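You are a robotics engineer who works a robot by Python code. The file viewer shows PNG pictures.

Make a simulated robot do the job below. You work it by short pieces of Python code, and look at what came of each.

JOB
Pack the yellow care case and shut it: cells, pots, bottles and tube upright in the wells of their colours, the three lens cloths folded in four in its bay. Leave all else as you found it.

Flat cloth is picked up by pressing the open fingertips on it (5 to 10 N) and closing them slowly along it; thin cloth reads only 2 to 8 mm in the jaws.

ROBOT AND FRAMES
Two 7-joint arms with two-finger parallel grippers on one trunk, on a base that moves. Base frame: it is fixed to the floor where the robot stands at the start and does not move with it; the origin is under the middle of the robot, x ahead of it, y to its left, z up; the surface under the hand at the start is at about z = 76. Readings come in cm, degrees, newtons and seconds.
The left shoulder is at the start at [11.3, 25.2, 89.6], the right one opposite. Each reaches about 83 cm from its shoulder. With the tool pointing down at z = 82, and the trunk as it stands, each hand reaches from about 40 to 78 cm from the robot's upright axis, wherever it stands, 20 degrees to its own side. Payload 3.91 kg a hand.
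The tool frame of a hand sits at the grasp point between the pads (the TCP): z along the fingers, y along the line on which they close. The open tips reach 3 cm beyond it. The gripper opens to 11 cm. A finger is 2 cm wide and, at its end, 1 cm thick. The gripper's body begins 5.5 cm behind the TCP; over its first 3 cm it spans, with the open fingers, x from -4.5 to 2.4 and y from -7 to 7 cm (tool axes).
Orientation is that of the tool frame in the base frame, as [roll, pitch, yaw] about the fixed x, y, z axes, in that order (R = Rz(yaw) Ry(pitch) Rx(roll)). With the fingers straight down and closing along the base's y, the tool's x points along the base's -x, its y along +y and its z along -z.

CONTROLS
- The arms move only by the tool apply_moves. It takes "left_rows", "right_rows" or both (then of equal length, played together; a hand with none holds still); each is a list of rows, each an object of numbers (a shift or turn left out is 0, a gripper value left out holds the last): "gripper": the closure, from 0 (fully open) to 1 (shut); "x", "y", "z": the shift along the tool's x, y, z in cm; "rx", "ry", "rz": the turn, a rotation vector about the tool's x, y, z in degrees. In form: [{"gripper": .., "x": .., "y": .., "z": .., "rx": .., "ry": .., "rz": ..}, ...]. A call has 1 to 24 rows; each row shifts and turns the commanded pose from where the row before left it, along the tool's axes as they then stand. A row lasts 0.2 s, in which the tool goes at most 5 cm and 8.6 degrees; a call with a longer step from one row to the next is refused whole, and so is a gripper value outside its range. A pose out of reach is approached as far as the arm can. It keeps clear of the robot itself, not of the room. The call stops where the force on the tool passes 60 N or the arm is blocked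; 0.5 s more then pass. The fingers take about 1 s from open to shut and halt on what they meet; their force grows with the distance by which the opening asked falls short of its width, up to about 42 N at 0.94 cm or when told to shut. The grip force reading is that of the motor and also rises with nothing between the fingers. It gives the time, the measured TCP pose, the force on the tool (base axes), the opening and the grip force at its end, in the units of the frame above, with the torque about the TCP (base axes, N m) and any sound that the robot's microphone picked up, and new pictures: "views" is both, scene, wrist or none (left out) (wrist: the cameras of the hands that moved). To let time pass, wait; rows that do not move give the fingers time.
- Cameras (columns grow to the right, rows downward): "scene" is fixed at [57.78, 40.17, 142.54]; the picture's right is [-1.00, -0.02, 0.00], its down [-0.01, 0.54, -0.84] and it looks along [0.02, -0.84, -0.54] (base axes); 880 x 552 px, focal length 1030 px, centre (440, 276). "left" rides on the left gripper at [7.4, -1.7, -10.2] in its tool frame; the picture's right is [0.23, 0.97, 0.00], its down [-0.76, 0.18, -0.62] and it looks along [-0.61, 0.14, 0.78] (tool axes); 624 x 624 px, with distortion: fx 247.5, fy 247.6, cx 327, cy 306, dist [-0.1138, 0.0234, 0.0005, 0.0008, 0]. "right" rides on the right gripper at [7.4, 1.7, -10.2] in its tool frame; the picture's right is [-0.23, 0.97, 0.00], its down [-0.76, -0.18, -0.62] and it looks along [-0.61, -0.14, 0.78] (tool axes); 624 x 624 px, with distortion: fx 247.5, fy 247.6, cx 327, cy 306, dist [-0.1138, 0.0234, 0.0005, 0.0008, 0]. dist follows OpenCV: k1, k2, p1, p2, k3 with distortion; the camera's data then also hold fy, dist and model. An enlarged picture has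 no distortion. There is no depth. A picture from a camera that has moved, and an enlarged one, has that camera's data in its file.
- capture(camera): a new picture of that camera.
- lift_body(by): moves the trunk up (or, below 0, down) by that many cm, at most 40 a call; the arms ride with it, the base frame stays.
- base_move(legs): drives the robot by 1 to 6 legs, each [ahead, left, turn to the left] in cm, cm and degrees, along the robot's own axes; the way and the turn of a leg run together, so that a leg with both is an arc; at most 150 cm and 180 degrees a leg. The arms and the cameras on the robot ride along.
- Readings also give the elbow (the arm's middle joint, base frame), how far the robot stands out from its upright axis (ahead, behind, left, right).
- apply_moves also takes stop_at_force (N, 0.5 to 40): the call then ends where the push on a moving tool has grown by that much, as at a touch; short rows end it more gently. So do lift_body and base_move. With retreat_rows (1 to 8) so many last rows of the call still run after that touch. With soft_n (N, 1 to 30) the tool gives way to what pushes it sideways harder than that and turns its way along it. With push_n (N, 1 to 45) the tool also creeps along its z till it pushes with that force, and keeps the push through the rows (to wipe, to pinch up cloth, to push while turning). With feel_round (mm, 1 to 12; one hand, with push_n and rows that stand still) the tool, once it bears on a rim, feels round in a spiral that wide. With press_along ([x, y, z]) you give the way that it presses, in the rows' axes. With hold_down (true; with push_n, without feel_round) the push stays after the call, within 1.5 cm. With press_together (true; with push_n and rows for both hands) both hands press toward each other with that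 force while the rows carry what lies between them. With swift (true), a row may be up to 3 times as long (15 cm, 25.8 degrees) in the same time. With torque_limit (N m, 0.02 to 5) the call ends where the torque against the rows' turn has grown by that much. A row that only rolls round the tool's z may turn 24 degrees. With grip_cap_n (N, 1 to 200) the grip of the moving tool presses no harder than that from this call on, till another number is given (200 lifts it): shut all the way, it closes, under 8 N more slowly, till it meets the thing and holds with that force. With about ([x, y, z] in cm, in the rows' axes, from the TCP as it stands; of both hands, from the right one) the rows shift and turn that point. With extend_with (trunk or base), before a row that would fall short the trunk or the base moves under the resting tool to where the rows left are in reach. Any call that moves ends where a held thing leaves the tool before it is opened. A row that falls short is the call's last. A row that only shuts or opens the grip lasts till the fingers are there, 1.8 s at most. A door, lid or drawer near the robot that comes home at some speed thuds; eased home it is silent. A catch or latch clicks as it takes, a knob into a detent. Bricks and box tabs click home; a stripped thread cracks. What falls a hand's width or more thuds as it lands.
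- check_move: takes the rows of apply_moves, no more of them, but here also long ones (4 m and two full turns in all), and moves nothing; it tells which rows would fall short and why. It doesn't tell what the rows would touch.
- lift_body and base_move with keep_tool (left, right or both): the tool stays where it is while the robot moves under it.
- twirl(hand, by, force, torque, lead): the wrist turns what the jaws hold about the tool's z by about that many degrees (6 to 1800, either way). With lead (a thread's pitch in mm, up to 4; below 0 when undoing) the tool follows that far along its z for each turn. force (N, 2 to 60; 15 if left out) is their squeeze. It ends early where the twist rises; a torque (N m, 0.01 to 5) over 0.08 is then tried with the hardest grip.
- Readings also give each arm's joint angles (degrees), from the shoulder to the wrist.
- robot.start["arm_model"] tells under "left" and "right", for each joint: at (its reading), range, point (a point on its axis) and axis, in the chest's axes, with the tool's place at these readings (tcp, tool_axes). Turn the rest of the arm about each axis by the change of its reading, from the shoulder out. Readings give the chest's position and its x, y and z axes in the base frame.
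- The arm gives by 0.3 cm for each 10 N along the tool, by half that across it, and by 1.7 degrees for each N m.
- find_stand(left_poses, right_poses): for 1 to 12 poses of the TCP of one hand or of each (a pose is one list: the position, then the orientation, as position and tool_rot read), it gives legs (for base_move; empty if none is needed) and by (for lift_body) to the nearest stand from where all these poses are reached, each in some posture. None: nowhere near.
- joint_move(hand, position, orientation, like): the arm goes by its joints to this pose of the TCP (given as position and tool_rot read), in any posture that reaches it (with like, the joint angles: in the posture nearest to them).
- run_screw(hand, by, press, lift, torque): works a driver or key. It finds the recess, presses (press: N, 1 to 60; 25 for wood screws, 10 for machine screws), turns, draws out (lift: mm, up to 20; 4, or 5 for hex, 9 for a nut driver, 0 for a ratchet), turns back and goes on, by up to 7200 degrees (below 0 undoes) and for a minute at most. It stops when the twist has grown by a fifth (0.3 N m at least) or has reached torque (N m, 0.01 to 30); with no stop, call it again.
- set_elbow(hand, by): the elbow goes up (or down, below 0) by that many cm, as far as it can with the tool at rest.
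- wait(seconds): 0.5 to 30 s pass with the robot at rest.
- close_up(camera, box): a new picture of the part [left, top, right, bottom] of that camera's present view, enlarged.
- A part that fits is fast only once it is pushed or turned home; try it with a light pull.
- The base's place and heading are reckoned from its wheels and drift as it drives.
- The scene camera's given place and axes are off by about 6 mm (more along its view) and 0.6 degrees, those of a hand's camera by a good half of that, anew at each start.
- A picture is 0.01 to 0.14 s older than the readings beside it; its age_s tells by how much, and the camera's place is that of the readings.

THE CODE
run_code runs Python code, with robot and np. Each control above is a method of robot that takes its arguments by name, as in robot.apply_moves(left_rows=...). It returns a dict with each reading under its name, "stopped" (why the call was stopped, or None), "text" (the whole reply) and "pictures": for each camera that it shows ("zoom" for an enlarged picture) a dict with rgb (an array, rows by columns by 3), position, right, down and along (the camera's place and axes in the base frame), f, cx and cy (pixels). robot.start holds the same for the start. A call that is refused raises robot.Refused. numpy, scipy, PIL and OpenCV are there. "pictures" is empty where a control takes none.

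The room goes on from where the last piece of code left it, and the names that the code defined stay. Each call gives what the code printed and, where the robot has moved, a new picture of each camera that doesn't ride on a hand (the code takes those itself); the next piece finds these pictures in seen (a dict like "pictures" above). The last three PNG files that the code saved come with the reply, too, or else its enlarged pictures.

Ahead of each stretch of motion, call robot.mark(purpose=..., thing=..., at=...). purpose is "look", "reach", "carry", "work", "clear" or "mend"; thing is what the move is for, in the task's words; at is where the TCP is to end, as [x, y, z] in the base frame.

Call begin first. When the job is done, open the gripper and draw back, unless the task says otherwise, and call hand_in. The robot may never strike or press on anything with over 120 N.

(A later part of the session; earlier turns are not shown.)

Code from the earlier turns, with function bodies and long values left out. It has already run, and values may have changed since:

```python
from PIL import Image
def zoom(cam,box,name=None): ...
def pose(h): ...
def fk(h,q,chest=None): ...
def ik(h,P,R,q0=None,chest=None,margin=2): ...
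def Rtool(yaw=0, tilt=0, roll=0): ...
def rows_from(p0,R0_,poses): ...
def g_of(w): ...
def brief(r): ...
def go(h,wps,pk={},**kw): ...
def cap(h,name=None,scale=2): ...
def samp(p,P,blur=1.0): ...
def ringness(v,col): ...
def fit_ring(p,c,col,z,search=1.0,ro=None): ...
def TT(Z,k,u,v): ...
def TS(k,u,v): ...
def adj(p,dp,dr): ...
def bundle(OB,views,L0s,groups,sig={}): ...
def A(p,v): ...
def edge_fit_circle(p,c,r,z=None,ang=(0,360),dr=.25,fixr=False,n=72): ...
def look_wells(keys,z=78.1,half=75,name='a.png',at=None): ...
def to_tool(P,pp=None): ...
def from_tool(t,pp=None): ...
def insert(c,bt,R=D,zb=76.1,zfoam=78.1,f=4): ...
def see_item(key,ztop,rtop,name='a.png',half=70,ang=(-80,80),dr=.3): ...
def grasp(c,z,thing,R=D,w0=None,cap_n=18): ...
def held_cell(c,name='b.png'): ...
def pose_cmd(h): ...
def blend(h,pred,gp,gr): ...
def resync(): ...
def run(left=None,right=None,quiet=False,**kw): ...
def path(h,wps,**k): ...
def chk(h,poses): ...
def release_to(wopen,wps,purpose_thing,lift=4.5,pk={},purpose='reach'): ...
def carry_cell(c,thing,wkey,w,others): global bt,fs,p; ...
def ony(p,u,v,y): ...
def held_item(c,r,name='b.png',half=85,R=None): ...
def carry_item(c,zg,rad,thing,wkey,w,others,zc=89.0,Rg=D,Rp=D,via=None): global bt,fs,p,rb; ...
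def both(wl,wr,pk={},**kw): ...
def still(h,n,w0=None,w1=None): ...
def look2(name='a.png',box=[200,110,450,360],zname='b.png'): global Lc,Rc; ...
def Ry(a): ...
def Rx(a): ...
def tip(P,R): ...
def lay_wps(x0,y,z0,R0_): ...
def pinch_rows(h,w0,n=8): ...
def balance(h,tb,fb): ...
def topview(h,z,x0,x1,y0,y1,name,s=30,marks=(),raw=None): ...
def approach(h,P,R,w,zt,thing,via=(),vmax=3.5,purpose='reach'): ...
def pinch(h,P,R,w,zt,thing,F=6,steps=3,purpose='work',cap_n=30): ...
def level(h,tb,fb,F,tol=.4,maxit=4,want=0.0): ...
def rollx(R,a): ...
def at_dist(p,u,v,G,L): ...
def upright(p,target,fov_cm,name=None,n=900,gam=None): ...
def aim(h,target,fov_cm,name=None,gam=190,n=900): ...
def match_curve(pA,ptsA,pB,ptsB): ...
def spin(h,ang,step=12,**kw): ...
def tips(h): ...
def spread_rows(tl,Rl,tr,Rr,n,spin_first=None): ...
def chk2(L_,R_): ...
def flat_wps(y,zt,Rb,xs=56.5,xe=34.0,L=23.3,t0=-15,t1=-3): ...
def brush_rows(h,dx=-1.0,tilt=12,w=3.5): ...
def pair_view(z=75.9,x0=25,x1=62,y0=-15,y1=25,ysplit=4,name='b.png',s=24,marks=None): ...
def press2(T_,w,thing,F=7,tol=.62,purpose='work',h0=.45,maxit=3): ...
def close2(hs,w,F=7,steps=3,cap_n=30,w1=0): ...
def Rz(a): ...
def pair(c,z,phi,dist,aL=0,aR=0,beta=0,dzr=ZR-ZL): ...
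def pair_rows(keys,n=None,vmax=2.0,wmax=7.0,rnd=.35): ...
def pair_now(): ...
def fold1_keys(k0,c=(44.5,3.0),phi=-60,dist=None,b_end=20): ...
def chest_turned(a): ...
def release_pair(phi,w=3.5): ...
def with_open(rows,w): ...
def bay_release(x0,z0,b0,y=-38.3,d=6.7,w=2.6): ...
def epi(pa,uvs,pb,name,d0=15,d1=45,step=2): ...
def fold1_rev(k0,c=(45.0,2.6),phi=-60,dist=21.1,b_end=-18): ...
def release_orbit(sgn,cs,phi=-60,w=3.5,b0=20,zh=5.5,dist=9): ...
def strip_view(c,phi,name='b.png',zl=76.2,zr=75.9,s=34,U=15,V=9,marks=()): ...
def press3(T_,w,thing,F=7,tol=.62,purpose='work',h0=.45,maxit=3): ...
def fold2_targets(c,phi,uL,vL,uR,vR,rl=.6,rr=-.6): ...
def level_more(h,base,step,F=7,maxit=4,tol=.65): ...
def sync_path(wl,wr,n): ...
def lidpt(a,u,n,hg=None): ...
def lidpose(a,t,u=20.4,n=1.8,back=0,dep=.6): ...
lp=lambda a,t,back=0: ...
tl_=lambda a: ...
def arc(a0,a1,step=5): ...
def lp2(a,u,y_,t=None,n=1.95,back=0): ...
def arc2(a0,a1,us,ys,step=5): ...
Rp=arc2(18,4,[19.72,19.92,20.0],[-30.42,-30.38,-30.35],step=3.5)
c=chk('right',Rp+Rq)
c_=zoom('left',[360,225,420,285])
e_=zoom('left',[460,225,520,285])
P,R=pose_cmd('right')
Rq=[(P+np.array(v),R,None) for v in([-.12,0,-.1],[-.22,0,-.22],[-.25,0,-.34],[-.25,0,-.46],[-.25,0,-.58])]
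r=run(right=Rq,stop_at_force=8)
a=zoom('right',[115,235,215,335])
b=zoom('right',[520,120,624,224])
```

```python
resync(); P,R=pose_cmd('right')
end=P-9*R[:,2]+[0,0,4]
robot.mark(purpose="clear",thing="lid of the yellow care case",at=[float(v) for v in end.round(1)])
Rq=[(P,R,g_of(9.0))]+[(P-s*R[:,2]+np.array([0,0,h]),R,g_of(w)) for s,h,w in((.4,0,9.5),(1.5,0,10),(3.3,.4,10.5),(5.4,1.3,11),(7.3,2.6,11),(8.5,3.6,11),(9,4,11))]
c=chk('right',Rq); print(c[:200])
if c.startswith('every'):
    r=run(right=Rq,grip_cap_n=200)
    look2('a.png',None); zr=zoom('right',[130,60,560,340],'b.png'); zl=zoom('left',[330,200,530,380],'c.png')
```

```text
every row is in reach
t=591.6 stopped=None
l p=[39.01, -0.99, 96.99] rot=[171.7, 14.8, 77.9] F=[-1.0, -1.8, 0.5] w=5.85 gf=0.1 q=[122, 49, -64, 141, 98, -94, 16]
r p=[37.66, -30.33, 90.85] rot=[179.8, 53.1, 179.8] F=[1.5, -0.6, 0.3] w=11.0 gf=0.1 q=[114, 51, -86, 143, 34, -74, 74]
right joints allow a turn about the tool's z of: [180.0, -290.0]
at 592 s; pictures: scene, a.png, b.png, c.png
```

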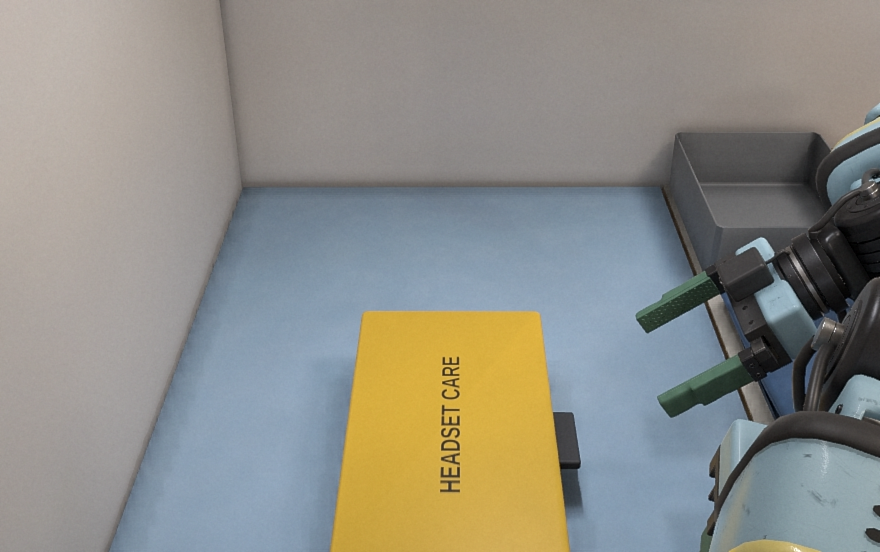

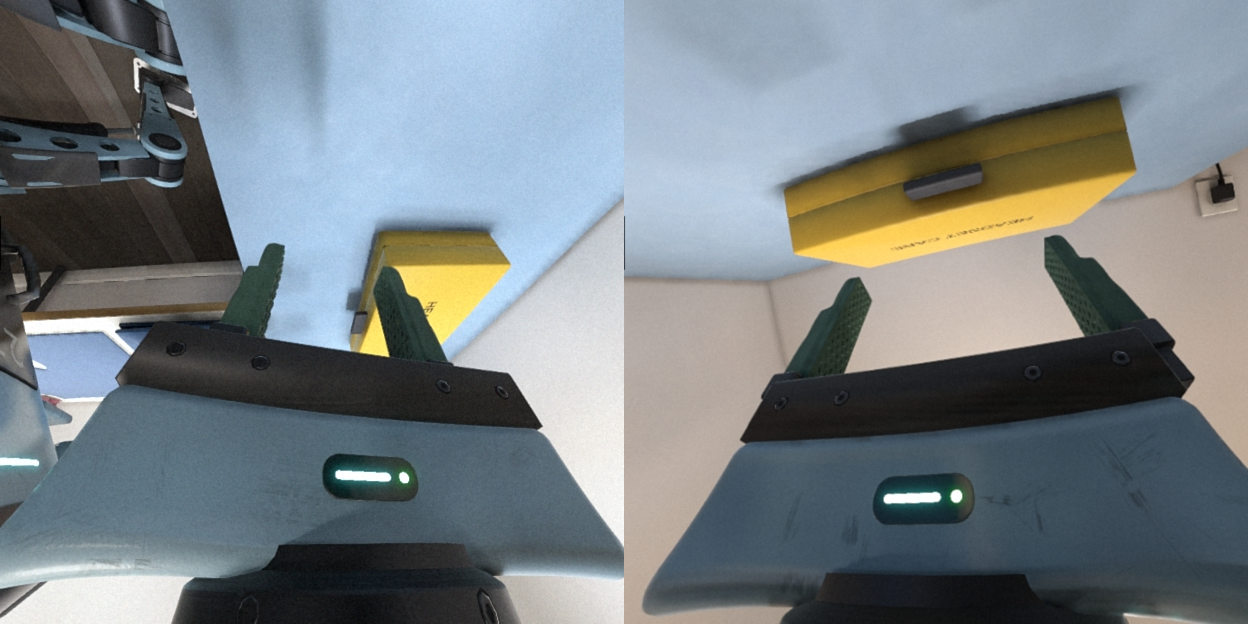

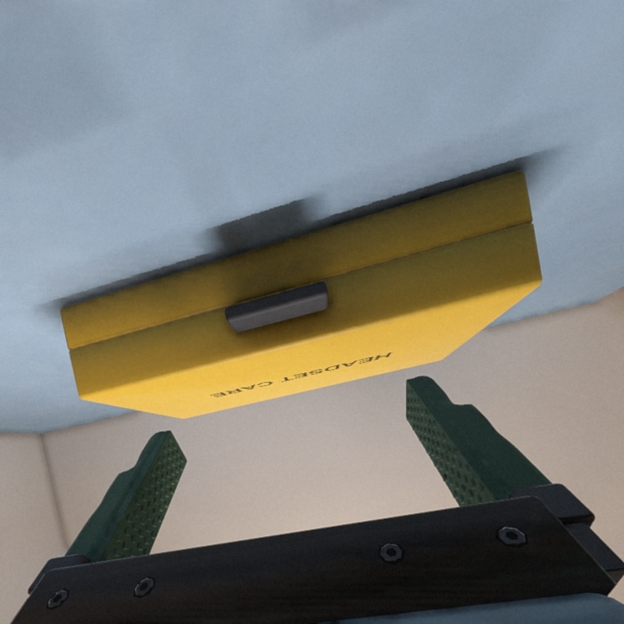

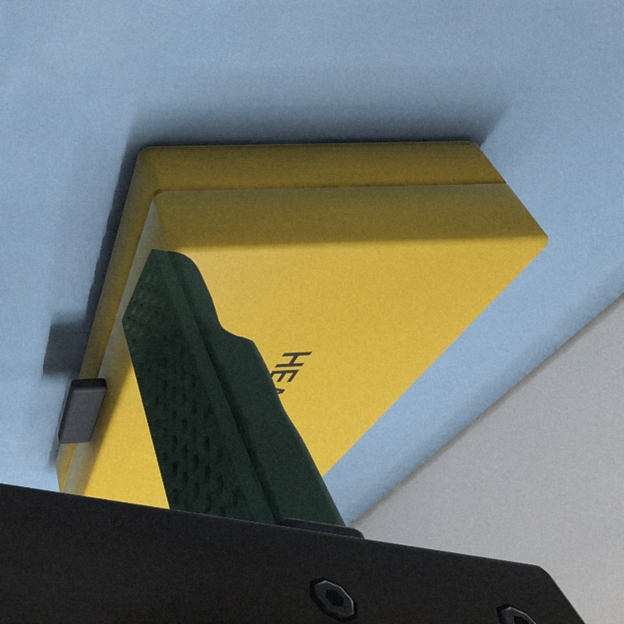

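```python
P,R=pose_cmd('left')
robot.mark(purpose="clear",thing="yellow care case",at=[float(v) for v in P.round(1)])
r=run(left=[(P,R,0.0)])
a=robot.start['pictures']['scene']['rgb']; b=cap('scene')['rgb']
Image.fromarray(np.vstack([a,b])).save('a.png')
```

```text
t=592.6 stopped=None
l p=[39.01, -0.99, 96.99] rot=[171.7, 14.8, 77.9] F=[-1.0, -1.9, 0.5] w=11.0 gf=0.0 q=[122, 49, -64, 141, 98, -94, 16]
r p=[37.71, -30.33, 90.82] rot=[179.9, 53.1, 179.8] F=[1.5, -0.5, 0.1] w=11.0 gf=0.0 q=[114, 51, -86, 143, 34, -74, 74]
left joints allow a turn about the tool's z of: [190.0, -160.0]
at 593 s; pictures: scene, a.png
```

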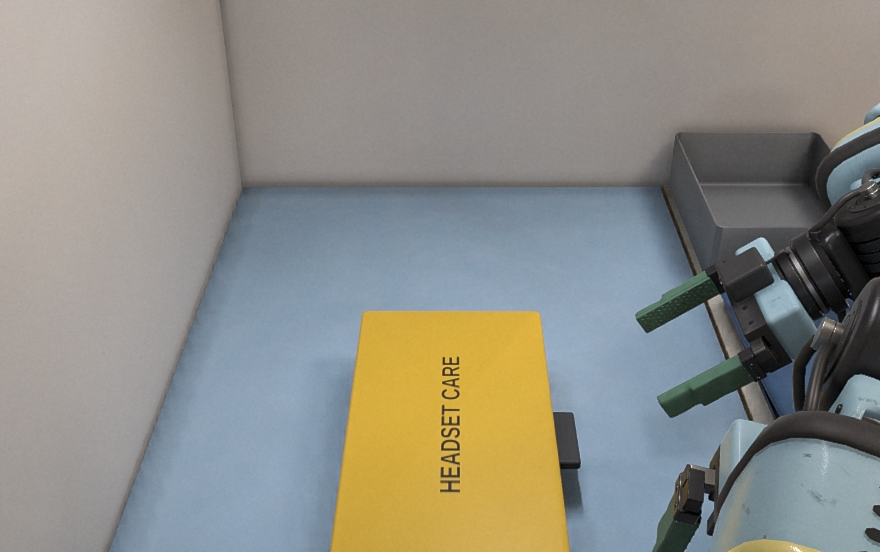

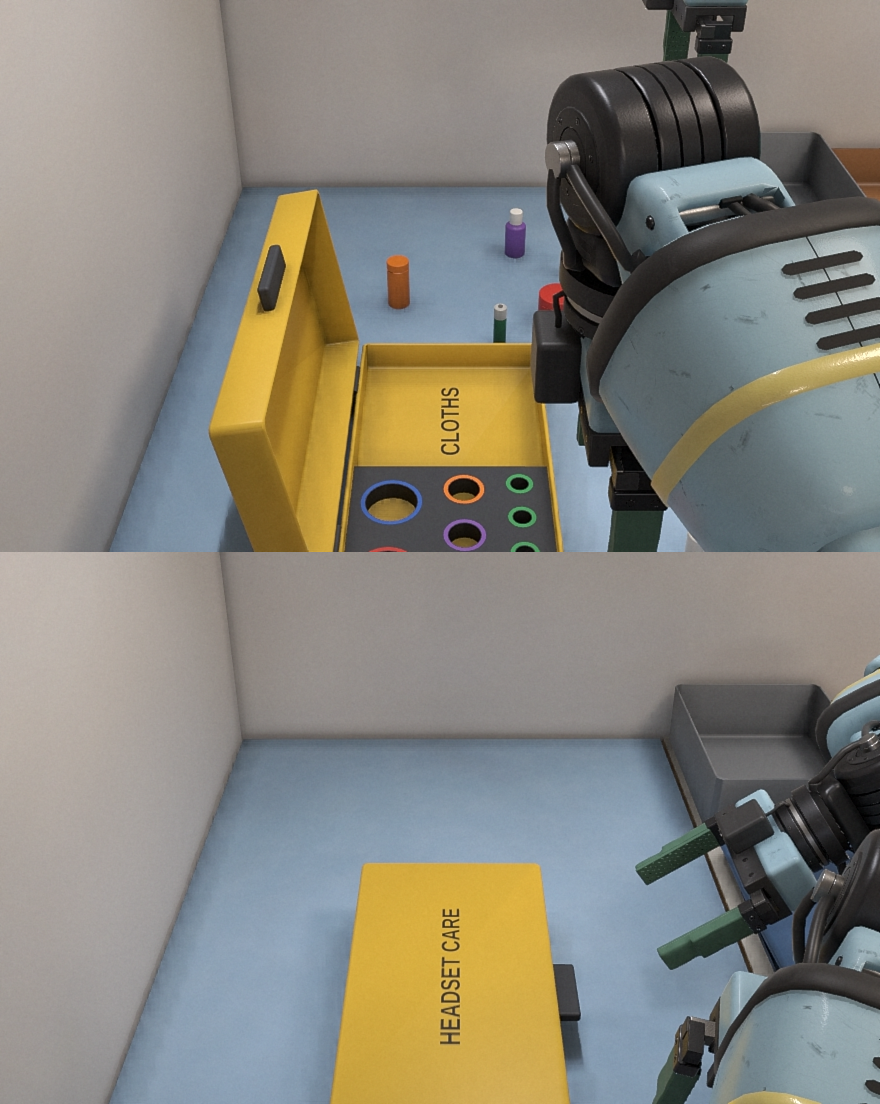

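Request:
hand_in()

```text
Handed in.
```

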